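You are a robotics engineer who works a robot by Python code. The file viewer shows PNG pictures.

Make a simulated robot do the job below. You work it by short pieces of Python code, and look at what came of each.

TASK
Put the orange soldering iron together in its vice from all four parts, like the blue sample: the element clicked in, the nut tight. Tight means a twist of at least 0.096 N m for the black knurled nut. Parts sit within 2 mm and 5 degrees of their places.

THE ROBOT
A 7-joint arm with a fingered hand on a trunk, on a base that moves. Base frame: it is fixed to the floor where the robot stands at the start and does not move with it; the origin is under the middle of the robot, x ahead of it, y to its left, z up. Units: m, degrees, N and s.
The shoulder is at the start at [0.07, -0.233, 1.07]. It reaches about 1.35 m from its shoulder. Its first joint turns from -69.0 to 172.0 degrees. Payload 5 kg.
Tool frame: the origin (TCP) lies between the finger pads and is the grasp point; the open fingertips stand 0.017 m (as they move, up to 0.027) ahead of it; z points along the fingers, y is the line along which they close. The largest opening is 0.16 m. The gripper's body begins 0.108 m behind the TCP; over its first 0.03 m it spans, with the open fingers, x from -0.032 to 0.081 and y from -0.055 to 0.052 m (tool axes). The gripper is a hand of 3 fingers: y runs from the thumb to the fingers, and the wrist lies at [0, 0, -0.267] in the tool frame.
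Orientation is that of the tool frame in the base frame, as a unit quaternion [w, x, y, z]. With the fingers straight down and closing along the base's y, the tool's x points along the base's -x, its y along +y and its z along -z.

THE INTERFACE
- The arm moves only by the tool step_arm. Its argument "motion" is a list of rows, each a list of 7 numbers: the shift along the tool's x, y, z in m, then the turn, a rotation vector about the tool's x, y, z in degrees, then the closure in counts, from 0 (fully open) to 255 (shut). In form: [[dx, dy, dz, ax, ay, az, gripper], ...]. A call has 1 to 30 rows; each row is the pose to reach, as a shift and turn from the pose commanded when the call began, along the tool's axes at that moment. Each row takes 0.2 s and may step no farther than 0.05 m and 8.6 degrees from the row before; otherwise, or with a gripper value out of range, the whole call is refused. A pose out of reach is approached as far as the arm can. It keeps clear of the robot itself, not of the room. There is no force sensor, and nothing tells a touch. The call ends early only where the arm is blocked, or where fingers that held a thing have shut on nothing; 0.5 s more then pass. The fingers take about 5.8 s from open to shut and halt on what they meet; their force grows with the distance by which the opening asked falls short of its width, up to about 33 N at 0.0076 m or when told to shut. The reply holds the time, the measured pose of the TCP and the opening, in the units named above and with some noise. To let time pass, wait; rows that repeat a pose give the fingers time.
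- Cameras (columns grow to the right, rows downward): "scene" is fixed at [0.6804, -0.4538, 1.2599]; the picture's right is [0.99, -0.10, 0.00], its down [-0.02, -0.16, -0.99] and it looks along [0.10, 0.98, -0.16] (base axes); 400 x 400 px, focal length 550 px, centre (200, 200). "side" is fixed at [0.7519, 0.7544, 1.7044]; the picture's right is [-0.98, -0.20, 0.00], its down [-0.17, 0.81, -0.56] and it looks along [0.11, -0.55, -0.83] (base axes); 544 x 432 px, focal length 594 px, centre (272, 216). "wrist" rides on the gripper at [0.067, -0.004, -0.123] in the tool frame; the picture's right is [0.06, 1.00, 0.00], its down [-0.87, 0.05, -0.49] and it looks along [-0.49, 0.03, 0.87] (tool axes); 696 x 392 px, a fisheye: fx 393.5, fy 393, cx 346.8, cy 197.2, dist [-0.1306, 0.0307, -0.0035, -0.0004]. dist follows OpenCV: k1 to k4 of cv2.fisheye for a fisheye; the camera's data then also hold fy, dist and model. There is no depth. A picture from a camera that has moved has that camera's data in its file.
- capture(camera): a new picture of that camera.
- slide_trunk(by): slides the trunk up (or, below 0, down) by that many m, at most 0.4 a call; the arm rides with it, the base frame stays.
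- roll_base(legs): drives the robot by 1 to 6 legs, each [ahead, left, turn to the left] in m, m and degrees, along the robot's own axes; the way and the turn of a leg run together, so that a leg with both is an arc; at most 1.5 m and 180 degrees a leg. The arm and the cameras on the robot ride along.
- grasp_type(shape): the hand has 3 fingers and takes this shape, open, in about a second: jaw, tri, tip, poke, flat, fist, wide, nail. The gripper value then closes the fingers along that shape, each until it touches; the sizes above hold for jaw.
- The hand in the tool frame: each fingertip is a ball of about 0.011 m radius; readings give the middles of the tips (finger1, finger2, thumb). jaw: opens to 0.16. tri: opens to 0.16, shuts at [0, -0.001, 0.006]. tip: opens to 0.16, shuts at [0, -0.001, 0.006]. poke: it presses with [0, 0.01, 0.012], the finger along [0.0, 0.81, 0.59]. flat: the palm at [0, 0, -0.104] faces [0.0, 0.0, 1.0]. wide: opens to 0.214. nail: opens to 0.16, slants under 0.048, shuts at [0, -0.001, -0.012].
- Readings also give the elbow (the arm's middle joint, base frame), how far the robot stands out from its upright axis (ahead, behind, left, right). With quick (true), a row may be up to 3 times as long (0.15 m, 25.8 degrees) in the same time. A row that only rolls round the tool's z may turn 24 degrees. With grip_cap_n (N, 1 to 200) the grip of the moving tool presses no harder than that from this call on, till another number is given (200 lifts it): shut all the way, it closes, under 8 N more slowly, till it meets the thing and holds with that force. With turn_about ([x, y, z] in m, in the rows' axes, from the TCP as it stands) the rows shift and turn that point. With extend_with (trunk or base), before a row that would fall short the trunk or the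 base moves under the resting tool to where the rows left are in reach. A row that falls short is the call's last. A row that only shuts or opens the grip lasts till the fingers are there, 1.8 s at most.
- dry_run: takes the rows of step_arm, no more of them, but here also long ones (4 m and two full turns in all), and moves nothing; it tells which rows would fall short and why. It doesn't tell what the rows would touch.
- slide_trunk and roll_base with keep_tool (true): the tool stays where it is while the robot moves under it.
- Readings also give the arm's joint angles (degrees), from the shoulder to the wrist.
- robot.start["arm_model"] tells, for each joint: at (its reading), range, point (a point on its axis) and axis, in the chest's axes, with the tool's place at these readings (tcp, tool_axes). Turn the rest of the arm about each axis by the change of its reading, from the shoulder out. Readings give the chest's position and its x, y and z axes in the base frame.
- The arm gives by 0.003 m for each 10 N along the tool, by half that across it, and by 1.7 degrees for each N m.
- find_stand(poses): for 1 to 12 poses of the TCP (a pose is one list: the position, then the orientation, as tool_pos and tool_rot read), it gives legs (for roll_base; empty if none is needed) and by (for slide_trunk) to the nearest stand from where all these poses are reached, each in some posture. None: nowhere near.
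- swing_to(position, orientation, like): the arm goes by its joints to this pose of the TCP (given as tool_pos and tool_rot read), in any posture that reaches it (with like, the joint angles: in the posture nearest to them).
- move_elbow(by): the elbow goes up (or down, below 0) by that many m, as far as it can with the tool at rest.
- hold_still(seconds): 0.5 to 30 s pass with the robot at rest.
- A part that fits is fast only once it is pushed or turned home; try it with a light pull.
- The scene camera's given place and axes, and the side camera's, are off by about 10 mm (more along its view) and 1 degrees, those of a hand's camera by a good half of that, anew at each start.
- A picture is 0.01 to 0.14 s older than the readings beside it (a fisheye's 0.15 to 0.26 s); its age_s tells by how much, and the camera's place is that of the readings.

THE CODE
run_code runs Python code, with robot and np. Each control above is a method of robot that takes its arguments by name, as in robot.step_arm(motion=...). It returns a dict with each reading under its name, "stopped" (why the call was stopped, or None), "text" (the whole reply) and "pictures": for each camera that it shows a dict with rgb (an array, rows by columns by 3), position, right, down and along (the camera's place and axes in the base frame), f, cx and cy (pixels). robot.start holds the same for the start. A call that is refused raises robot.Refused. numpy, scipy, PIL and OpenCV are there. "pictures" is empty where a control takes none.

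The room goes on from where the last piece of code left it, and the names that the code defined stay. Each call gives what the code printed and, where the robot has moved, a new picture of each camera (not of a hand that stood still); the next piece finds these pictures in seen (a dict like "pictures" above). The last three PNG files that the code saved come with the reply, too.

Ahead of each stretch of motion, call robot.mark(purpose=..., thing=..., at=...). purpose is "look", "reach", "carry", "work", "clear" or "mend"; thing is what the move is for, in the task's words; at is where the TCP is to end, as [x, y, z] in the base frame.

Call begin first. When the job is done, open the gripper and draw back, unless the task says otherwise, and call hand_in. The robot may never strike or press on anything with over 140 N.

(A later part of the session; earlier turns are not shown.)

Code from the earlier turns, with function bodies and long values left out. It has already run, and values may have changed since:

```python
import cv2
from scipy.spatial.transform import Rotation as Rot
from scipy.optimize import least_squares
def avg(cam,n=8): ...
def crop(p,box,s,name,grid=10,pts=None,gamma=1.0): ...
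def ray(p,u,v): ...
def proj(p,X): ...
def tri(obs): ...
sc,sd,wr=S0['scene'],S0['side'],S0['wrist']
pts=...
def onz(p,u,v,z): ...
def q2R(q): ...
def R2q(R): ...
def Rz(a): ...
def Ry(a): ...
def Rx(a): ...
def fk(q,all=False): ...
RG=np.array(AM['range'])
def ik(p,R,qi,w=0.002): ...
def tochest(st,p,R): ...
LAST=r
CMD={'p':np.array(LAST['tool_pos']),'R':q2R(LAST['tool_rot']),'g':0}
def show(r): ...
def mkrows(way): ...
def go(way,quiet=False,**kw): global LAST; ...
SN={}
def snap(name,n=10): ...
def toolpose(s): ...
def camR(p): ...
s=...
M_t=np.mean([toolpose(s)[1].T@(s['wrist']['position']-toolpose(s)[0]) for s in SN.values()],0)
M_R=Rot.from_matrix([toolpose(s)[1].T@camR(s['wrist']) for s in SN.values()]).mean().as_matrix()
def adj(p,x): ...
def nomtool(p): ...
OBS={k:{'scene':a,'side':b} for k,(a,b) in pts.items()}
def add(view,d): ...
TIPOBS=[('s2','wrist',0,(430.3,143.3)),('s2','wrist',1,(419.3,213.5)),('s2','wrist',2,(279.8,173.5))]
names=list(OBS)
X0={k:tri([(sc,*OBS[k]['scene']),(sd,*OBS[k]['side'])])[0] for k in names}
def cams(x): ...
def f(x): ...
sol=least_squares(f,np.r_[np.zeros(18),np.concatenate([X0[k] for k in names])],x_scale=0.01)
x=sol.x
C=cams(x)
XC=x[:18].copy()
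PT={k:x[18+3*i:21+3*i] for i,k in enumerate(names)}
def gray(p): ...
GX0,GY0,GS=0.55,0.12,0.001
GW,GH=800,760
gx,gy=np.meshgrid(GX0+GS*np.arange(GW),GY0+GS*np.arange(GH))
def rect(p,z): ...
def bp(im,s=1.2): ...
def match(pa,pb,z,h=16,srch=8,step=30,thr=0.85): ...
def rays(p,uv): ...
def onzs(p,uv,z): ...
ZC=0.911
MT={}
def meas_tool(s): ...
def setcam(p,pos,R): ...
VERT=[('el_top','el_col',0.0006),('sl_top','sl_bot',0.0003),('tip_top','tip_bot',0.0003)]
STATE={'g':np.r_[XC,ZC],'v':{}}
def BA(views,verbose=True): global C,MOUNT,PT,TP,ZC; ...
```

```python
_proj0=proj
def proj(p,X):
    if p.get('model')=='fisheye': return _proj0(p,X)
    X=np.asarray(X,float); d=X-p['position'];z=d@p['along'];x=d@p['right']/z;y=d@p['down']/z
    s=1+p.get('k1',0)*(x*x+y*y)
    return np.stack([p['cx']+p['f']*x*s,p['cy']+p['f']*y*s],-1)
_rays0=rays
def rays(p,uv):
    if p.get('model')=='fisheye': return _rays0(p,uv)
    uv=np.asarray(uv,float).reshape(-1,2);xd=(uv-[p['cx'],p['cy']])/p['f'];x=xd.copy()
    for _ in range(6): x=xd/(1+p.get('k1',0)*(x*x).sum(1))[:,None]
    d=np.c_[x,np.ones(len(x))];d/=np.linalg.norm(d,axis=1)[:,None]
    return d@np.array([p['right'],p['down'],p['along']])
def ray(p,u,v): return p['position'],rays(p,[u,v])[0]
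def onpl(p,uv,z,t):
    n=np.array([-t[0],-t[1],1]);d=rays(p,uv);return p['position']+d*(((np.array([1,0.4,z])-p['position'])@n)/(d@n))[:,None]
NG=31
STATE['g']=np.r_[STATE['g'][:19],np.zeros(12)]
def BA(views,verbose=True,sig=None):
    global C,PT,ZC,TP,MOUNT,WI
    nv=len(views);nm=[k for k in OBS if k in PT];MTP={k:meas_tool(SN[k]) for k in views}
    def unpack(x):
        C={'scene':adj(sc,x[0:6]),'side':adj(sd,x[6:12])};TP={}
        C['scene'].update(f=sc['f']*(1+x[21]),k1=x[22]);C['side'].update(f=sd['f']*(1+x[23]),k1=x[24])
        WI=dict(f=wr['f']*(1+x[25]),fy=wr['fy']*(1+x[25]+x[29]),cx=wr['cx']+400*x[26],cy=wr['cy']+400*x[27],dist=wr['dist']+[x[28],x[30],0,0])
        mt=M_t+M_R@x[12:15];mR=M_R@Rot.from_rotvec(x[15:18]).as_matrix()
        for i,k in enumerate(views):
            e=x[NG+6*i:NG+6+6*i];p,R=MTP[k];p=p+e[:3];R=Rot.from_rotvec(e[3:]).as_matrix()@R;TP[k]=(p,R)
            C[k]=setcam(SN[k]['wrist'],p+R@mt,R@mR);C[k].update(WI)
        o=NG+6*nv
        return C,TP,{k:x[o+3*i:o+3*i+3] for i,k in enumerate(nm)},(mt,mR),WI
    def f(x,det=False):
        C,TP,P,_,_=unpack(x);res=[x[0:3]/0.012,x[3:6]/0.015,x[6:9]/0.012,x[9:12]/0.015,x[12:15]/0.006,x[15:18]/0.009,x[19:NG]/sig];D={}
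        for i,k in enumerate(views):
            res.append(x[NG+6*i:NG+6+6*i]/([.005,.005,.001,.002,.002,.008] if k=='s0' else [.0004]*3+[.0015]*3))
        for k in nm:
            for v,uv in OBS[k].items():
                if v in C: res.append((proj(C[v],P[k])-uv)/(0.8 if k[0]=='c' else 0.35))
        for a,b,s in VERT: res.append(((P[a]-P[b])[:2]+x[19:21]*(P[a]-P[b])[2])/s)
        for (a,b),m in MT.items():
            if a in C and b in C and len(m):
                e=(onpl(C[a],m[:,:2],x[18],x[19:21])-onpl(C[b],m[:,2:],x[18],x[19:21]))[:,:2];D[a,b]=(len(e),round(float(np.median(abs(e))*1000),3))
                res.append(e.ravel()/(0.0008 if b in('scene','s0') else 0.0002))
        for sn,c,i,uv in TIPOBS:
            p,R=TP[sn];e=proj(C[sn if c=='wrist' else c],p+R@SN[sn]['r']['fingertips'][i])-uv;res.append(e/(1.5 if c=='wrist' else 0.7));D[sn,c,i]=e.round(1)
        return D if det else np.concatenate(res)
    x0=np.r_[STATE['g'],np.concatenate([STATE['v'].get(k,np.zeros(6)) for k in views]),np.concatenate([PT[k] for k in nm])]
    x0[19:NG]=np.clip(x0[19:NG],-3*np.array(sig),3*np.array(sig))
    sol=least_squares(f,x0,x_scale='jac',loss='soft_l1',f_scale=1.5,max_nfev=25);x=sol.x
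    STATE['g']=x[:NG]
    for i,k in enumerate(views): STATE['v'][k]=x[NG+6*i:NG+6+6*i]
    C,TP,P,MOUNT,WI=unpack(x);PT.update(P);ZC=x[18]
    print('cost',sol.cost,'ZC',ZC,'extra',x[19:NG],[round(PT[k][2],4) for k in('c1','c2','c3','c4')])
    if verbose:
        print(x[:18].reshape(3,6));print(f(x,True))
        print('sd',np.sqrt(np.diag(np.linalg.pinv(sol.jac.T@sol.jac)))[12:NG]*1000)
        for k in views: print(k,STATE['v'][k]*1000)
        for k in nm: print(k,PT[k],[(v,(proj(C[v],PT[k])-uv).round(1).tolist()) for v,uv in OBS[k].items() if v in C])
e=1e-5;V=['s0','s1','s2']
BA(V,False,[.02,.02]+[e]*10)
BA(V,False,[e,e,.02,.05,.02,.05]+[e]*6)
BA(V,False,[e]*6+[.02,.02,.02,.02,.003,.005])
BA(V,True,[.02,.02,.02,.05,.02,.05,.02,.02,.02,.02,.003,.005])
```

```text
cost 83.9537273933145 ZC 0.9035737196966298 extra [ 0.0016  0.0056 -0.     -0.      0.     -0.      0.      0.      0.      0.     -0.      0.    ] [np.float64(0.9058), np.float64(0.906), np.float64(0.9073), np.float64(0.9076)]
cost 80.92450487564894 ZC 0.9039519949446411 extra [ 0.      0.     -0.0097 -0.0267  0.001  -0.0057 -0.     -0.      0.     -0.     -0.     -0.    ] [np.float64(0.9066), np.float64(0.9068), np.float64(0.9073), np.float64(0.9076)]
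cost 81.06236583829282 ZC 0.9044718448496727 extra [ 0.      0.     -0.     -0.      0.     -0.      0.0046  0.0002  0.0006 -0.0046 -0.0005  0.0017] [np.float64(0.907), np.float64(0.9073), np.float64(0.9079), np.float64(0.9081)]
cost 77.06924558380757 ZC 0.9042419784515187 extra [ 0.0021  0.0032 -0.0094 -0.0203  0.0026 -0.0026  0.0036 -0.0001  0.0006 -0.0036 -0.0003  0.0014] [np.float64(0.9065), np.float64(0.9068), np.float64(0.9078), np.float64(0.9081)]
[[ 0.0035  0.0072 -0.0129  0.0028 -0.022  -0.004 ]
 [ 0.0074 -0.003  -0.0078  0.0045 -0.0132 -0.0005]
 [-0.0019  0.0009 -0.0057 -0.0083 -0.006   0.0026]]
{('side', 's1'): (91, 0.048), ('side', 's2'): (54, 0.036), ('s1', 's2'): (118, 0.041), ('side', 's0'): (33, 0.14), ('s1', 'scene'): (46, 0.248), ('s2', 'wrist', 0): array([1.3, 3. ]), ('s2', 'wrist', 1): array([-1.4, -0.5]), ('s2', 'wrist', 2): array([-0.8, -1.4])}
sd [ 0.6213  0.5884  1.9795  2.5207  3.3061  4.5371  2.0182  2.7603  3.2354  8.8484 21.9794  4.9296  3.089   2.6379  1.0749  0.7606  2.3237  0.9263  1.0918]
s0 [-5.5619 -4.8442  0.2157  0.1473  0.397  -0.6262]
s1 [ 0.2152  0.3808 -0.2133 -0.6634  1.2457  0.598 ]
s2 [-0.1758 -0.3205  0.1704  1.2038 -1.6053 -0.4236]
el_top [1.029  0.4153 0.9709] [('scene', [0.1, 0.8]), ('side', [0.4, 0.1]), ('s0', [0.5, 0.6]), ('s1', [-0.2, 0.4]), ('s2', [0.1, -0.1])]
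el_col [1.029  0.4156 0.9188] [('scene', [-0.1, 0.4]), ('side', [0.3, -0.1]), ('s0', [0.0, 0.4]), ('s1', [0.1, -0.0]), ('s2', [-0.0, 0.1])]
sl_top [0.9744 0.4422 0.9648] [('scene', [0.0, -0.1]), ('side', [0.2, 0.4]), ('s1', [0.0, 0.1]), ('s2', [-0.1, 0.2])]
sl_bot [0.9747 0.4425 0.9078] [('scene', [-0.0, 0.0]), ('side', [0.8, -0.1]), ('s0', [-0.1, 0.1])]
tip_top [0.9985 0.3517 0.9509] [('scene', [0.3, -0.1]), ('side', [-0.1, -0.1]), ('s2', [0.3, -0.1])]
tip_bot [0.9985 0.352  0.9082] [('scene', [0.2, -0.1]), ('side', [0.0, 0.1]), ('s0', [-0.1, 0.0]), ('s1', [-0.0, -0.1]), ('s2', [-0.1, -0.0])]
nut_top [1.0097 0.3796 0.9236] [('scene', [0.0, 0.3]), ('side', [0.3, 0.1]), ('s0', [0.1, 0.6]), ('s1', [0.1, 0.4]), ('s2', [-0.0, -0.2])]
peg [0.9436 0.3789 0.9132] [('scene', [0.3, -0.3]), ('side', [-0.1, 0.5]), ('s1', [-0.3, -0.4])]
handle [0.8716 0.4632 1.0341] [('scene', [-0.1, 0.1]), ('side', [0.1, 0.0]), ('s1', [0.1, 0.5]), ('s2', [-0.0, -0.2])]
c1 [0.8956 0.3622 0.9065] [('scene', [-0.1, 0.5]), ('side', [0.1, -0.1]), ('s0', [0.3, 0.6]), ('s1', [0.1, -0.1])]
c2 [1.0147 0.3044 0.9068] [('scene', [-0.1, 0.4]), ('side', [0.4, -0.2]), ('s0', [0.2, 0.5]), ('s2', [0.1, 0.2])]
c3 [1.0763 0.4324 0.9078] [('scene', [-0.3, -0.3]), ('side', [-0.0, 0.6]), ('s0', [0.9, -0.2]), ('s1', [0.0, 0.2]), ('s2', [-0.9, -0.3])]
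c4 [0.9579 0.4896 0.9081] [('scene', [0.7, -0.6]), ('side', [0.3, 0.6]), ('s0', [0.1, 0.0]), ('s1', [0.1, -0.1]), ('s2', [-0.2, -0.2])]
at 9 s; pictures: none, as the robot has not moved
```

```python
SIG=[.002,.002,.003,.005,.003,.005,.002,.002,.002,.002,.0005,.001]
BA(V,True,SIG)
def RH(phi,al,roll=0):
    z=np.array([np.cos(np.radians(al)),0,-np.sin(np.radians(al))]);x=np.array([np.sin(np.radians(al)),0,np.cos(np.radians(al))])
    return Rz(phi)@np.c_[x,np.cross(z,x),z]@Rz(roll)
def chest(): return np.array(LAST['chest position']),np.array(LAST['chest axes']).T
def simpath(way,dz=0,every=3):
    rows,_=mkrows(way);q=np.array(LAST['joint angles']);cp,cR=chest();cp=cp+[0,0,dz]
    for i,rw in enumerate(rows):
        p=CMD['p']+CMD['R']@rw[:3];R=CMD['R']@Rot.from_rotvec(rw[3:6],degrees=True).as_matrix()
        pc,Rc=cR.T@(p-cp),cR.T@R;qq=q.copy()
        def f(q):
            pp,RR=fk(q);return np.r_[(pp-pc)*10,Rot.from_matrix(RR@Rc.T).as_rotvec()*3,(q-qq)*0.0005]
        s=least_squares(f,np.clip(q,RG[:,0]+.1,RG[:,1]-.1),bounds=(RG[:,0],RG[:,1]));q=s.x
        if i%every==every-1 or i==len(rows)-1:
            P=fk(q,True)[2];print(i,q.round(0),round(np.linalg.norm(s.fun[:6]),3),'elbow',(cR@P[3]+cp).round(2),'j5',(cR@P[4]+cp).round(2),'wrist',(cR@P[5]+cp).round(2))
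Rg=RH(65,12)
print(Rot.from_matrix(CMD['R'].T@Rg).as_rotvec(degrees=True))
E=PT['el_top']
way=[([E[0],E[1],1.03],Rg,223,24),([E[0],E[1],0.95],None,None,3),([E[0],E[1],1.1],None,None,3),([0.872,0.463,1.1],RH(50,12),None,6)]
simpath(way)
print(robot.dry_run(motion=mkrows(way[:2])[0])['text'])
```

```text
cost 80.79573017348113 ZC 0.9039808616859206 extra [ 0.001   0.0017 -0.0011 -0.0014  0.0007 -0.0037  0.0011  0.0001  0.0005 -0.0012 -0.0003  0.0004] [np.float64(0.9064), np.float64(0.9067), np.float64(0.9076), np.float64(0.9077)]
[[ 0.0035  0.004  -0.0252 -0.0001 -0.0223 -0.0023]
 [ 0.0079 -0.0014 -0.0071  0.0071 -0.0132 -0.0021]
 [-0.0017  0.0012 -0.0054 -0.0062 -0.0068  0.0006]]
{('side', 's1'): (91, 0.047), ('side', 's2'): (54, 0.035), ('s1', 's2'): (118, 0.041), ('side', 's0'): (33, 0.114), ('s1', 'scene'): (46, 0.223), ('s2', 'wrist', 0): array([1.3, 3.1]), ('s2', 'wrist', 1): array([-1.5, -0.3]), ('s2', 'wrist', 2): array([-0.8, -1.6])}
sd [0.5748 0.5441 1.9332 1.9577 2.8905 4.1893 1.9719 1.6498 1.8897 3.0126 5.0162 2.5096 2.2403 1.3751 0.9007 0.6264 1.1511 0.453  0.6322]
s0 [-5.4609 -5.6513  0.7513  0.103  -0.156  -1.1262]
s1 [ 0.2902  0.4987 -0.2747 -0.9692  0.9934  0.5784]
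s2 [-0.2448 -0.4104  0.1407  1.1375 -0.8236 -0.3272]
el_top [1.0288 0.415  0.9707] [('scene', [0.0, 0.8]), ('side', [0.3, 0.1]), ('s0', [0.6, 0.6]), ('s1', [-0.2, 0.4]), ('s2', [0.1, -0.1])]
el_col [1.0287 0.4151 0.9185] [('scene', [-0.1, 0.5]), ('side', [0.2, -0.1]), ('s0', [0.1, 0.4]), ('s1', [0.1, -0.0]), ('s2', [-0.0, 0.1])]
sl_top [0.9741 0.4418 0.9646] [('scene', [-0.1, -0.1]), ('side', [0.1, 0.4]), ('s1', [-0.0, 0.1]), ('s2', [-0.2, 0.1])]
sl_bot [0.9743 0.442  0.9075] [('scene', [-0.0, 0.0]), ('side', [0.8, -0.1]), ('s0', [-0.1, 0.1])]
tip_top [0.9983 0.3511 0.9508] [('scene', [0.2, -0.1]), ('side', [-0.2, -0.1]), ('s2', [0.3, -0.1])]
tip_bot [0.9983 0.3513 0.908 ] [('scene', [0.2, -0.1]), ('side', [0.0, 0.1]), ('s0', [-0.1, 0.0]), ('s1', [-0.0, -0.1]), ('s2', [-0.1, -0.0])]
nut_top [1.0095 0.379  0.9234] [('scene', [0.0, 0.3]), ('side', [0.3, 0.1]), ('s0', [0.1, 0.6]), ('s1', [0.1, 0.4]), ('s2', [-0.1, -0.2])]
peg [0.9433 0.3782 0.9131] [('scene', [0.3, -0.3]), ('side', [-0.1, 0.5]), ('s1', [-0.3, -0.4])]
handle [0.8713 0.4629 1.034 ] [('scene', [-0.2, 0.2]), ('side', [-0.0, 0.0]), ('s1', [0.1, 0.5]), ('s2', [0.1, -0.3])]
c1 [0.8952 0.3615 0.9064] [('scene', [-0.0, 0.5]), ('side', [0.1, -0.1]), ('s0', [0.3, 0.5]), ('s1', [0.1, -0.1])]
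c2 [1.0146 0.3037 0.9067] [('scene', [-0.0, 0.4]), ('side', [0.4, -0.2]), ('s0', [0.2, 0.5]), ('s2', [0.1, 0.1])]
c3 [1.076  0.432  0.9076] [('scene', [-0.2, -0.3]), ('side', [-0.0, 0.6]), ('s0', [1.0, -0.2]), ('s1', [0.0, 0.2]), ('s2', [-0.8, -0.3])]
c4 [0.9573 0.4891 0.9077] [('scene', [0.7, -0.6]), ('side', [0.3, 0.5]), ('s0', [0.2, -0.0]), ('s1', [0.1, -0.1]), ('s2', [-0.3, -0.2])]
[-97.2992  26.0712 120.1545]
2 [ 134.   14. -112.   94.  -63.   49.   82.] 0.0 elbow [ 0.9  -0.07  1.45] j5 [0.98 0.34 1.4 ] wrist [1.04 0.37 1.33]
5 [ 127.   22. -105.   97.  -58.   46.  100.] 0.0 elbow [ 0.95 -0.14  1.38] j5 [1.02 0.28 1.38] wrist [1.07 0.32 1.31]
8 [118.  30. -97. 102. -52.  39. 118.] 0.0 elbow [ 0.97 -0.21  1.31] j5 [1.05 0.21 1.34] wrist [1.08 0.27 1.27]
11 [111.  37. -91. 108. -44.  30. 136.] 0.0 elbow [ 0.99 -0.27  1.24] j5 [1.05 0.15 1.29] wrist [1.08 0.22 1.23]
14 [104.  42. -87. 114. -36.  18. 152.] 0.0 elbow [ 0.98 -0.31  1.18] j5 [1.03 0.11 1.24] wrist [1.05 0.19 1.19]
17 [ 98.  46. -85. 121. -30.   3. 167.] 0.0 elbow [ 0.98 -0.34  1.13] j5 [1.01 0.08 1.18] wrist [1.01 0.17 1.15]
20 [ 60.  32. -37. 126. -60. -20. 172.] 0.003 elbow [ 0.97 -0.24  0.85] j5 [0.98 0.08 1.14] wrist [0.97 0.17 1.11]
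23 [ 40.   3.  -9. 130. -84. -43. 172.] 0.193 elbow [ 0.86 -0.    0.66] j5 [0.95 0.09 1.07] wrist [0.92 0.18 1.07]
26 [ 32.   3.  -9. 130. -81. -45. 166.] 0.0 elbow [ 0.81 -0.02  0.62] j5 [0.95 0.09 1.  ] wrist [0.92 0.18 1.01]
29 [ 45.   2.  -8. 128. -84. -42. 172.] 0.437 elbow [0.89 0.02 0.7 ] j5 [0.96 0.09 1.11] wrist [0.93 0.18 1.11]
32 [ 38.  -9. -13. 137. -84. -63. 172.] 0.633 elbow [0.81 0.11 0.66] j5 [0.87 0.15 1.08] wrist [0.82 0.23 1.09]
35 [  33.  -17.  -35.  143.   -9. -102.  106.] 0.001 elbow [0.73 0.18 0.64] j5 [0.72 0.25 1.06] wrist [0.7  0.26 1.16]
would fall short: row 23, 24, 25 (row 23: joint 5, 7 at its end (1 is at the shoulder); short by 0.001 m and 6.0 degrees; another posture of the arm reaches the last pose; with extend_with the robot looks for a place from which the rows are in reach)
fingertips at the last pose, as now bent (base frame): [[1.059, 0.413, 0.964], [1.056, 0.407, 0.934], [1.005, 0.433, 0.949]]
at 9 s; pictures: scene, wrist, side
```

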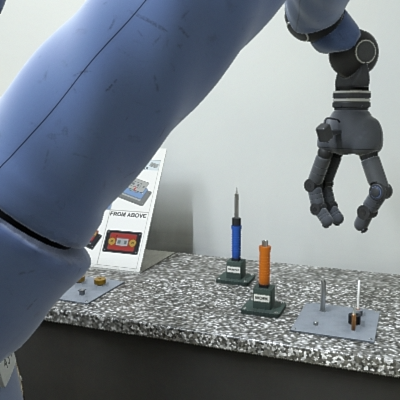

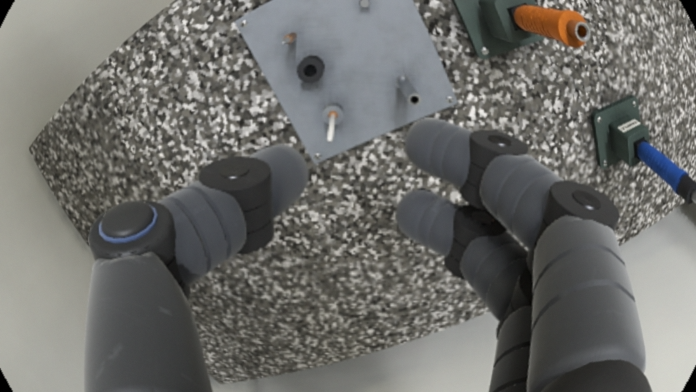

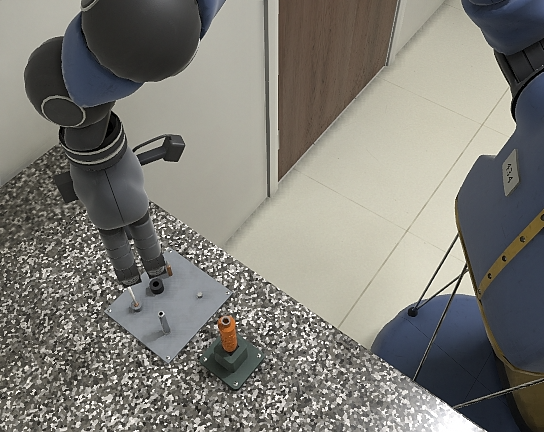

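```python
rng=np.random.default_rng(0)
def postures(p,R,cp=None,cR=None,n=30,mx=8):
    if cp is None: cp,cR=chest()
    pc,Rc=cR.T@(np.array(p)-cp),cR.T@R;out=[]
    for i in range(n):
        qi=rng.uniform(RG[:,0],RG[:,1])
        def f(q):
            pp,RR=fk(q);return np.r_[(pp-pc)*10,Rot.from_matrix(RR@Rc.T).as_rotvec()*3]
        s=least_squares(f,qi,bounds=(RG[:,0],RG[:,1]),max_nfev=40)
        if np.linalg.norm(s.fun)<0.005:
            P=fk(s.x,True)[2];out.append((s.x,cR@P[3]+cp,min((s.x-RG[:,0]).min(),(RG[:,1]-s.x).min())))
    out.sort(key=lambda o:o[1][2])
    for i in np.unique(np.linspace(0,len(out)-1,mx).round().astype(int)) if out else []:
        o=out[i];print('  ',o[0].round(0),o[1].round(2),round(o[2]))
for p,phi in [([E[0],E[1],0.95],65),([0.871,0.463,1.08],65),([0.871,0.463,1.08],30),([0.871,0.463,1.08],90)]:
    print(p,phi);postures(p,RH(phi,12))
```

```text
[np.float64(1.0287640743512083), np.float64(0.41499606626738594), 0.95] 65
   [ 35.  13. -18. 130. -69. -42. 168.] [ 0.84 -0.1   0.64] 4
   [ 43.  27. -34. 131. -51. -40. 171.] [ 0.9  -0.22  0.72] 1
   [ 112.   39. -126.  132.   13.  -36. -172.] [ 0.98 -0.29  1.22] 0
   [ 114.   38. -128.  132.   14.  -36. -171.] [ 0.98 -0.28  1.24] 1
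   [ 119.   34. -136.  131.   21.  -37. -170.] [ 0.97 -0.25  1.28] 2
   [ 123.   31. -141.  131.   25.  -37. -168.] [ 0.97 -0.23  1.31] 4
[0.871, 0.463, 1.08] 65
   [  33.  -18.  -38.  143.   47. -104.   49.] [0.73 0.19 0.64] 1
   [ 156.    5. -147.  143.   25.  -50. -131.] [ 0.73 -0.04  1.57] 0
[0.871, 0.463, 1.08] 30
   [ 153.  -14. -109.  139.  -83.  -35.  -31.] [0.69 0.15 1.54] 1
   [ 155.  -15. -111.  139.  -81.  -34.  -31.] [0.67 0.15 1.55] 3
[0.871, 0.463, 1.08] 90
   [  90.   40.  -76.  135.  -26.  -15. -166.] [ 1.   -0.29  1.08] 6
   [ 115.   40. -107.  135.   -3.  -15. -163.] [ 0.97 -0.3   1.25] 9
   [ 135.   30. -134.  135.   21.  -15. -160.] [ 0.9  -0.23  1.41] 9
   [ 138.   27. -139.  135.   26.  -15. -159.] [ 0.89 -0.21  1.43] 8
at 9 s; pictures: none, as the robot has not moved
```

```python
cp,cR=chest()
for dz in [0.25,0.4]:
  for p,phi in [([E[0],E[1],0.95],65),([0.871,0.463,1.08],65),([0.871,0.463,1.08],30),([0.871,0.463,1.08],85)]:
    print(dz,p,phi);postures(p,RH(phi,12),cp+[0,0,dz],cR,n=30,mx=7)
```

```text
0.25 [np.float64(1.0287640743512083), np.float64(0.41499606626738594), 0.95] 65
   [  5.  -1.  -7. 119. -55. -35. 118.] [ 0.56 -0.05  0.77] 22
   [  8.  12. -18. 120. -42. -32. 124.] [ 0.62 -0.15  0.78] 24
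   [ 15.  25. -33. 121. -27. -29. 130.] [ 0.7  -0.25  0.83] 23
   [  70.   42. -109.  121.   23.  -28.  153.] [ 0.97 -0.31  1.16] 19
0.25 [0.871, 0.463, 1.08] 65
   [  5.  -4. -21. 138. -57. -56. 132.] [ 0.55 -0.01  0.77] 6
   [  5.  -4. -20. 138. -57. -56. 132.] [ 0.55 -0.    0.77] 6
   [  0. -22.  -8. 138. -77. -57. 130.] [0.46 0.14 0.8 ] 1
   [  0. -23.  -7. 138. -79. -57. 130.] [0.46 0.14 0.8 ] 0
   [  0. -23.  -7. 138. -79. -57. 130.] [0.46 0.15 0.81] 0
   [ 25.  23. -50. 138. -20. -54. 138.] [ 0.77 -0.2   0.85] 6
0.25 [0.871, 0.463, 1.08] 30
   [  7. -11. -66. 134.  80. -40.  33.] [0.52 0.08 0.78] 4
   [  3. -13. -63. 134.  74. -39.  33.] [0.48 0.09 0.78] 10
   [  8. -10. -67. 134.  82. -40.  33.] [0.54 0.08 0.78] 2
   [  0. -14. -61. 135.  70. -39.  32.] [0.45 0.09 0.79] 9
   [-12. -22. -54. 135.  55. -37.  30.] [0.34 0.13 0.82] 1
   [-13. -22. -54. 135.  53. -37.  30.] [0.33 0.13 0.82] 1
   [  57.   12.  -82.  135.  -48. -112. -151.] [ 0.95 -0.04  1.02] 3
0.25 [0.871, 0.463, 1.08] 85
   [ 24.  19. -31. 132. -56. -28. 152.] [ 0.76 -0.17  0.84] 12
   [ 24.  20. -32. 132. -54. -28. 152.] [ 0.77 -0.18  0.85] 12
   [ 29.  25. -39. 133. -46. -27. 153.] [ 0.8  -0.22  0.88] 11
   [ 31.  28. -43. 133. -42. -27. 154.] [ 0.82 -0.24  0.9 ] 11
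   [ 33.  29. -45. 133. -40. -27. 154.] [ 0.83 -0.24  0.91] 11
   [  99.   31. -131.  133.   28.  -26.  166.] [ 1.02 -0.21  1.38] 6
0.4 [np.float64(1.0287640743512083), np.float64(0.41499606626738594), 0.95] 65
   [  1.   9. -17. 108. -36. -20. 107.] [ 0.54 -0.14  0.92] 32
   [  9.  25. -38. 109. -17. -16. 118.] [ 0.65 -0.26  0.96] 35
   [ 20.  33. -56. 109.  -3. -15. 126.] [ 0.73 -0.31  1.02] 35
0.4 [0.871, 0.463, 1.08] 65
   [ -9.  -0. -22. 129. -36. -40. 104.] [ 0.43 -0.08  0.91] 15
   [  2.  17. -41. 129. -14. -38. 112.] [ 0.57 -0.21  0.93] 15
   [  5.  20. -44. 129. -11. -38. 113.] [ 0.59 -0.22  0.94] 15
   [ 30.  33. -76. 129.  16. -38. 123.] [ 0.8  -0.28  1.05] 15
0.4 [0.871, 0.463, 1.08] 30
   [ -6.  -1. -59. 125.  53. -30.  59.] [ 0.43 -0.04  0.91] 19
   [ 13.   7. -78. 124.  77. -36.  65.] [ 0.62 -0.07  0.93] 7
   [ 15.   7. -79. 124.  79. -37.  65.] [ 0.63 -0.07  0.93] 5
   [ 19.   8. -83. 124.  84. -38.  66.] [ 0.67 -0.07  0.94] 0
   [-28. -22. -38. 126.  20. -26.  50.] [0.21 0.09 1.01] 1
   [  76.    6. -118.  126.  -32. -111. -127.] [1.01 0.03 1.32] 4
   [  92.   -5. -138.  126.    7. -110. -139.] [1.   0.14 1.46] 5
0.4 [0.871, 0.463, 1.08] 85
   [ 34.  37. -68. 124. -13. -17. 138.] [ 0.83 -0.31  1.09] 20
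   [ 39.  39. -74. 124.  -9. -17. 140.] [ 0.85 -0.32  1.12] 20
   [ 40.  39. -76. 124.  -7. -17. 140.] [ 0.86 -0.32  1.13] 20
at 9 s; pictures: none, as the robot has not moved
```

```python
nw=np.array([0.899,-0.437,0])
for uv in [(228,243),(266,200),(274,196),(386,65),(390,66),(440,5)]:
    X=onz(C['side'],*uv,0);print(uv,X,X@nw)
for uv in [(63,141),(0,185)]:
    X=onz(C['side'],*uv,ZC);print(uv,X,X@nw)
for uv in [(29,150),(85,240)]:
    X=onz(C['s2'],*uv,ZC);print(uv,X,X@nw)
for uv in [(318,380),(165,283)]:
    X=onz(C['s1'],*uv,ZC);print(uv,X,X@nw)
for uv in [(342,200),(188,138),(52,76)]:
    X=onz(C['s0'],*uv,0);print(uv,X,X@nw)
crop(SN['s1']['wrist'],(0,0,696,392),2,'a.png',grid=50)
crop(SN['s2']['side'],(0,0,544,432),2,'b.png',grid=50)
# blue sample
B,_=tri([(C['scene'],236.4,225.3),(C['s2'],684,183.5),(C['s1'],579.5,144)]);print(B,_)
def zat(p,u,v,xy):
    o,d=ray(p,u,v);t=(np.array(xy)-o[:2])@d[:2]/(d[:2]@d[:2]);return o+d*t
for nme,uv in [('apex',(236.6,186.5)),('sleeve top',(236.7,193.9)),('nut top',(236.6,217.8)),('handle top',(236.4,225.3)),('handle bot',(236,257.6))]: print(nme,zat(C['scene'],*uv,B[:2]))
for nme,uv in [('stud top',(265,240.4)),('handle top',(265,245.8)),('handle bot',(264.2,284.6))]: print(nme,zat(C['scene'],*uv,PT['handle'][:2]))
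```

```text
(228, 243) [ 1.1312 -0.2625  0.    ] 1.1316338067233849
(266, 200) [ 1.0435 -0.4658  0.    ] 1.1416569420320246
(274, 196) [ 1.0192 -0.489  -0.    ] 1.129938190509583
(386, 65) [ 0.6968 -1.2636  0.    ] 1.1786301143309599
(390, 66) [ 0.6796 -1.2607 -0.    ] 1.1618706130152838
(440, 5) [ 0.4937 -1.7247  0.    ] 1.1975331335818973
(63, 141) [1.276  0.1239 0.904 ] 1.0929961716493888
(0, 185) [1.342  0.2409 0.904 ] 1.1012275831647134
(29, 150) [1.2785 0.1235 0.904 ] 1.0953892947854922
(85, 240) [1.3408 0.254  0.904 ] 1.0944370668699177
(318, 380) [1.4775 0.529  0.904 ] 1.0970631495135625
(165, 283) [1.3086 0.2059 0.904 ] 1.086438365100936
(342, 200) [1.2808 0.1325 0.    ] 1.0935049838374966
(188, 138) [ 1.0349 -0.4905  0.    ] 1.1447598140291069
(52, 76) [ 0.691  -1.2745  0.    ] 1.1781823769869306
[0.846  0.64   1.0264] [array([ 0. , -0.3]), array([-1. , -1.7]), array([0.8, 0.8])]
apex [0.8456 0.64   1.1078]
sleeve top [0.846  0.64   1.0923]
nut top [0.8462 0.6399 1.0417]
handle top [0.846  0.64   1.0257]
handle bot [0.8458 0.64   0.9559]
stud top [0.8716 0.4628 1.0344]
handle top [0.8717 0.4628 1.0245]
handle bot [0.8715 0.4628 0.9526]
at 9 s; pictures: a.png, b.png
```

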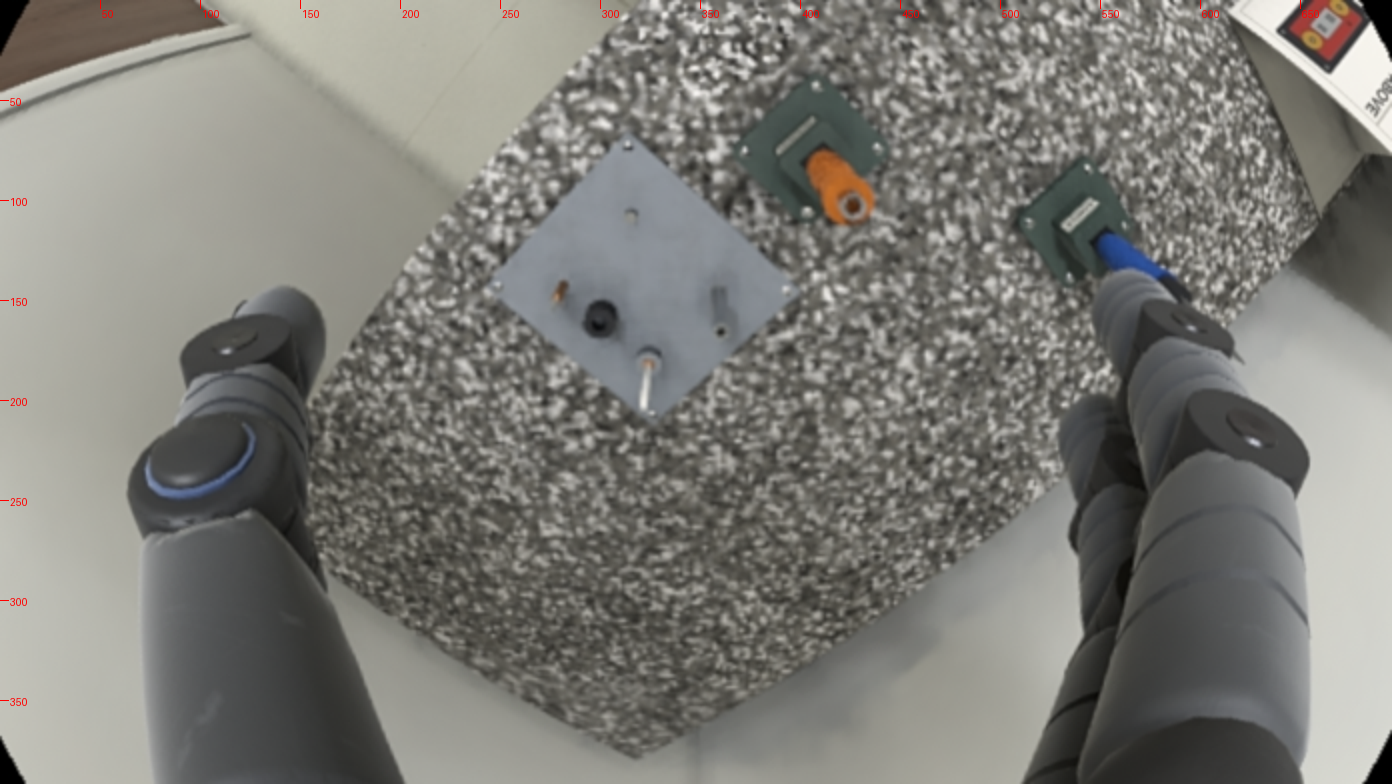

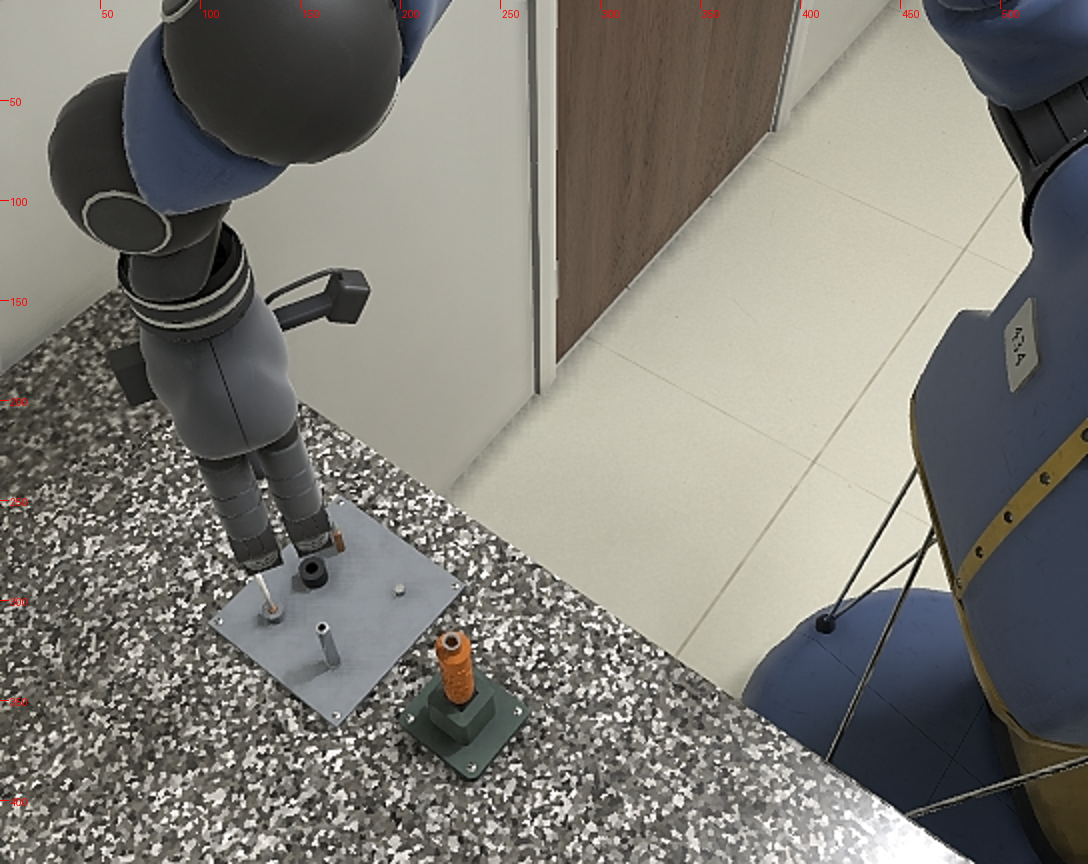

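```python
robot.mark(purpose='reach',thing='element',at=[1.0,0.41,1.08])
r=robot.slide_trunk(by=0.38,keep_tool=True);LAST=r;print(r['text'])
s=snap('s3')
Rg=RH(65,12);E=PT['el_top']
way=[([E[0]-0.004,E[1]-0.008,1.02],Rg,223,24),([E[0],E[1],0.95],None,None,3),([E[0],E[1],1.1],None,None,3),([0.872,0.463,1.1],RH(65,12),None,6)]
simpath(way)
print(robot.dry_run(motion=mkrows(way[:3])[0])['text'])
```

```text
time_s: 15.5
tool_pos: [1.0009, 0.4112, 1.0791]
tool_rot: [-0.001, -0.301, 0.954, 0.0]
width: 0.0347
shape: tip
fingertips: [[0.0146, 0.0284, 0.0054], [-0.0155, 0.0274, 0.0059], [0.0006, -0.0289, 0.0046]]
joint angles: [116.4, 3.5, -126.3, 102.6, -51.3, 18.6, 76.8]
elbow: [0.9779, 0.0499, 1.682]
trunk travel left (down, up): [-0.84, 0.1]
robot x, y, heading: [0.3477, 0.1259, 14.8]
stands out: [0.752, 0.28, 0.28, 0.329]
chest position: [0.3591, 0.1289, 1.4477]
chest axes: [[0.9668, 0.2553, -0.0048], [-0.2553, 0.9669, 0.0016], [0.0051, -0.0003, 1.0]]
2 [ 111.   12. -123.  102.  -47.   20.   86.] 0.0 elbow [ 1.01 -0.03  1.63] j5 [1.02 0.34 1.42] wrist [1.04 0.37 1.33]
5 [ 105.   21. -119.  103.  -41.   20.   97.] 0.0 elbow [ 1.03 -0.11  1.57] j5 [1.06 0.28 1.39] wrist [1.07 0.32 1.31]
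8 [  98.   29. -115.  105.  -34.   17.  107.] 0.0 elbow [ 1.03 -0.18  1.51] j5 [1.08 0.21 1.35] wrist [1.08 0.27 1.27]
11 [  91.   35. -111.  107.  -26.   13.  118.] 0.0 elbow [ 1.02 -0.24  1.44] j5 [1.07 0.15 1.3 ] wrist [1.07 0.22 1.23]
14 [  83.   41. -107.  110.  -16.    6.  127.] 0.0 elbow [ 1.   -0.29  1.38] j5 [1.05 0.11 1.24] wrist [1.05 0.18 1.18]
17 [  74.   44. -104.  113.   -5.   -3.  135.] 0.0 elbow [ 0.97 -0.32  1.32] j5 [1.01 0.08 1.18] wrist [1.01 0.16 1.14]
20 [  65.   45. -101.  116.    7.  -13.  142.] 0.0 elbow [ 0.95 -0.34  1.26] j5 [0.96 0.07 1.12] wrist [0.96 0.16 1.1 ]
23 [ 56.  43. -98. 118.  20. -24. 145.] 0.0 elbow [ 0.92 -0.33  1.2 ] j5 [0.91 0.08 1.07] wrist [0.91 0.17 1.08]
26 [  52.   40. -100.  111.   24.  -19.  143.] 0.0 elbow [ 0.91 -0.31  1.17] j5 [0.9  0.09 1.01] wrist [0.92 0.18 1.01]
29 [ 62.  44. -96. 123.  14. -29. 151.] 0.0 elbow [ 0.94 -0.33  1.24] j5 [0.92 0.08 1.15] wrist [0.92 0.18 1.16]
32 [ 58.  40. -97. 128.  20. -37. 143.] 0.0 elbow [ 0.94 -0.3   1.2 ] j5 [0.85 0.11 1.14] wrist [0.84 0.2  1.16]
35 [ 52.  34. -98. 132.  29. -44. 130.] 0.0 elbow [ 0.92 -0.26  1.14] j5 [0.77 0.14 1.12] wrist [0.76 0.23 1.16]
every row is in reach
fingertips at the last pose, as now bent (base frame): [[1.058, 0.413, 1.114], [1.056, 0.407, 1.084], [1.005, 0.433, 1.099]]
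at 16 s; pictures: scene, wrist, side
```

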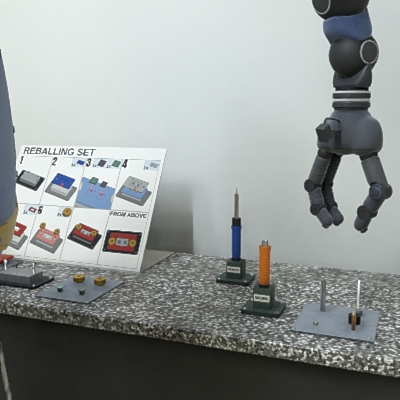

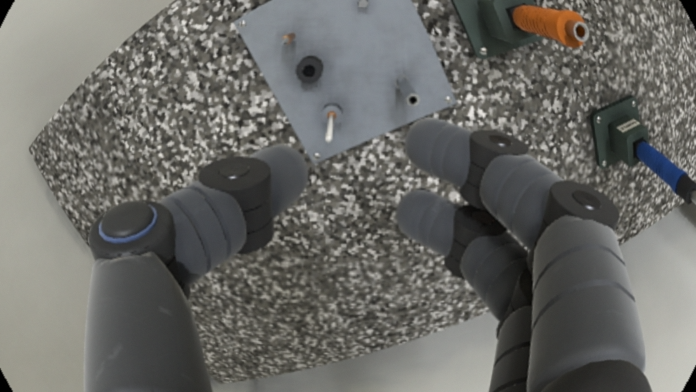

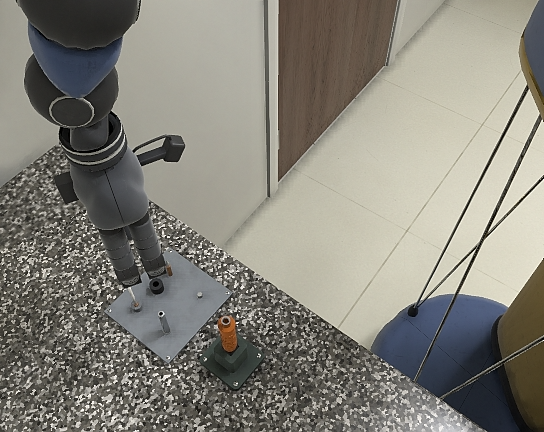

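```python
tgt=np.array([E[0],E[1],1.005])-0.0055*Rg[:,2]
robot.mark(purpose='reach',thing='element',at=tgt.tolist())
Rm=CMD['R']@Rot.from_rotvec(Rot.from_matrix(CMD['R'].T@Rg).as_rotvec()*0.87).as_matrix()
r=go([(tgt+[-0.003,-0.002,0.025],Rm,220,19),(tgt,Rg,223,4)])
s=snap('s4')
```

```text
t 20.6 stop None pos [1.0269, 0.4113, 1.006] err mm [ 0.4  1.2 -0.1] roterr [-0.1   0.28  0.3 ] w 0.0224
  tips [[0.015, 0.0207, 0.0052], [-0.0146, 0.0208, 0.0058], [-0.0006, -0.0231, 0.0041]] q [54.9, 41.9, -97.4, 116.2, 19.7, -23.0, 144.9] elbow [0.9146, -0.32, 1.1913] chest [0.3586, 0.1248, 1.4491]
at 21 s; pictures: scene, wrist, side
```

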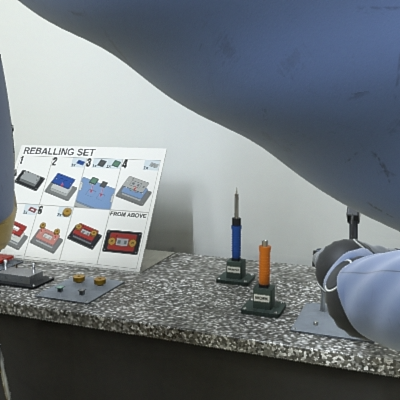

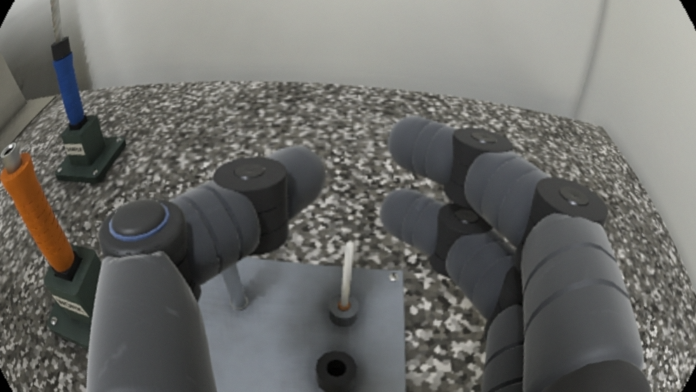

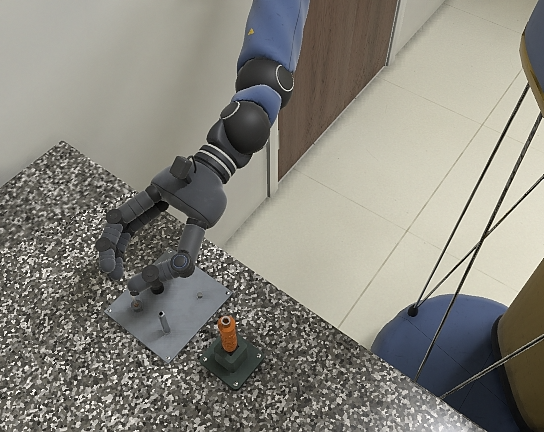

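```python
def wcam(s):
    p,R=meas_tool(s);q=setcam(s['wrist'],p+R@MOUNT[0],R@MOUNT[1]);q.update(WI);return q
def fcam(s,c):
    q=dict(C[c]);q['rgb']=s[c]['rgb'];q['flt']=s[c]['flt'];return q
def addview(k,refs=('side','s1','s2')):
    c=wcam(SN[k]);C[k]=c
    for a in refs:
        MT[a,k]=match(C[a],c,ZC,thr=0.85)
    print(k,[len(MT[a,k]) for a in refs])
addview('s3',('side',));addview('s4')
s=SN['s4'];c=C['s4']
crop(s['wrist'],(215,225,415,392),6,'a.png',pts=[proj(c,PT[k]) for k in PT])
p,R=meas_tool(s)
def circ(cen,r,n=24,ax=(0,0,1)):
    ax=np.array(ax,float);ax/=np.linalg.norm(ax);u=np.cross(ax,[1,0.3,0.1]);u/=np.linalg.norm(u);v=np.cross(ax,u);t=np.linspace(0,2*np.pi,n,endpoint=False)
    return np.array(cen)+r*(np.outer(np.cos(t),u)+np.outer(np.sin(t),v))
def tipcirc(cam,p,R,tips,rad=(0.009,0.009,0.0108)):
    return np.concatenate([proj(cam,circ(p+R@t,rr,20,p+R@t-cam['position'])) for t,rr in zip(tips,rad)])
crop(s['side'],(90,225,200,320),10,'b.png',pts=tipcirc(C['side'],p,R,s['r']['fingertips']),gamma=.7)
crop(s['wrist'],(250,100,480,260),5,'c.png',pts=tipcirc(c,p,R,s['r']['fingertips']),gamma=.7)
```

```text
s3 [55]
s4 [15, 83, 47]
at 21 s; pictures: a.png, b.png, c.png
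```

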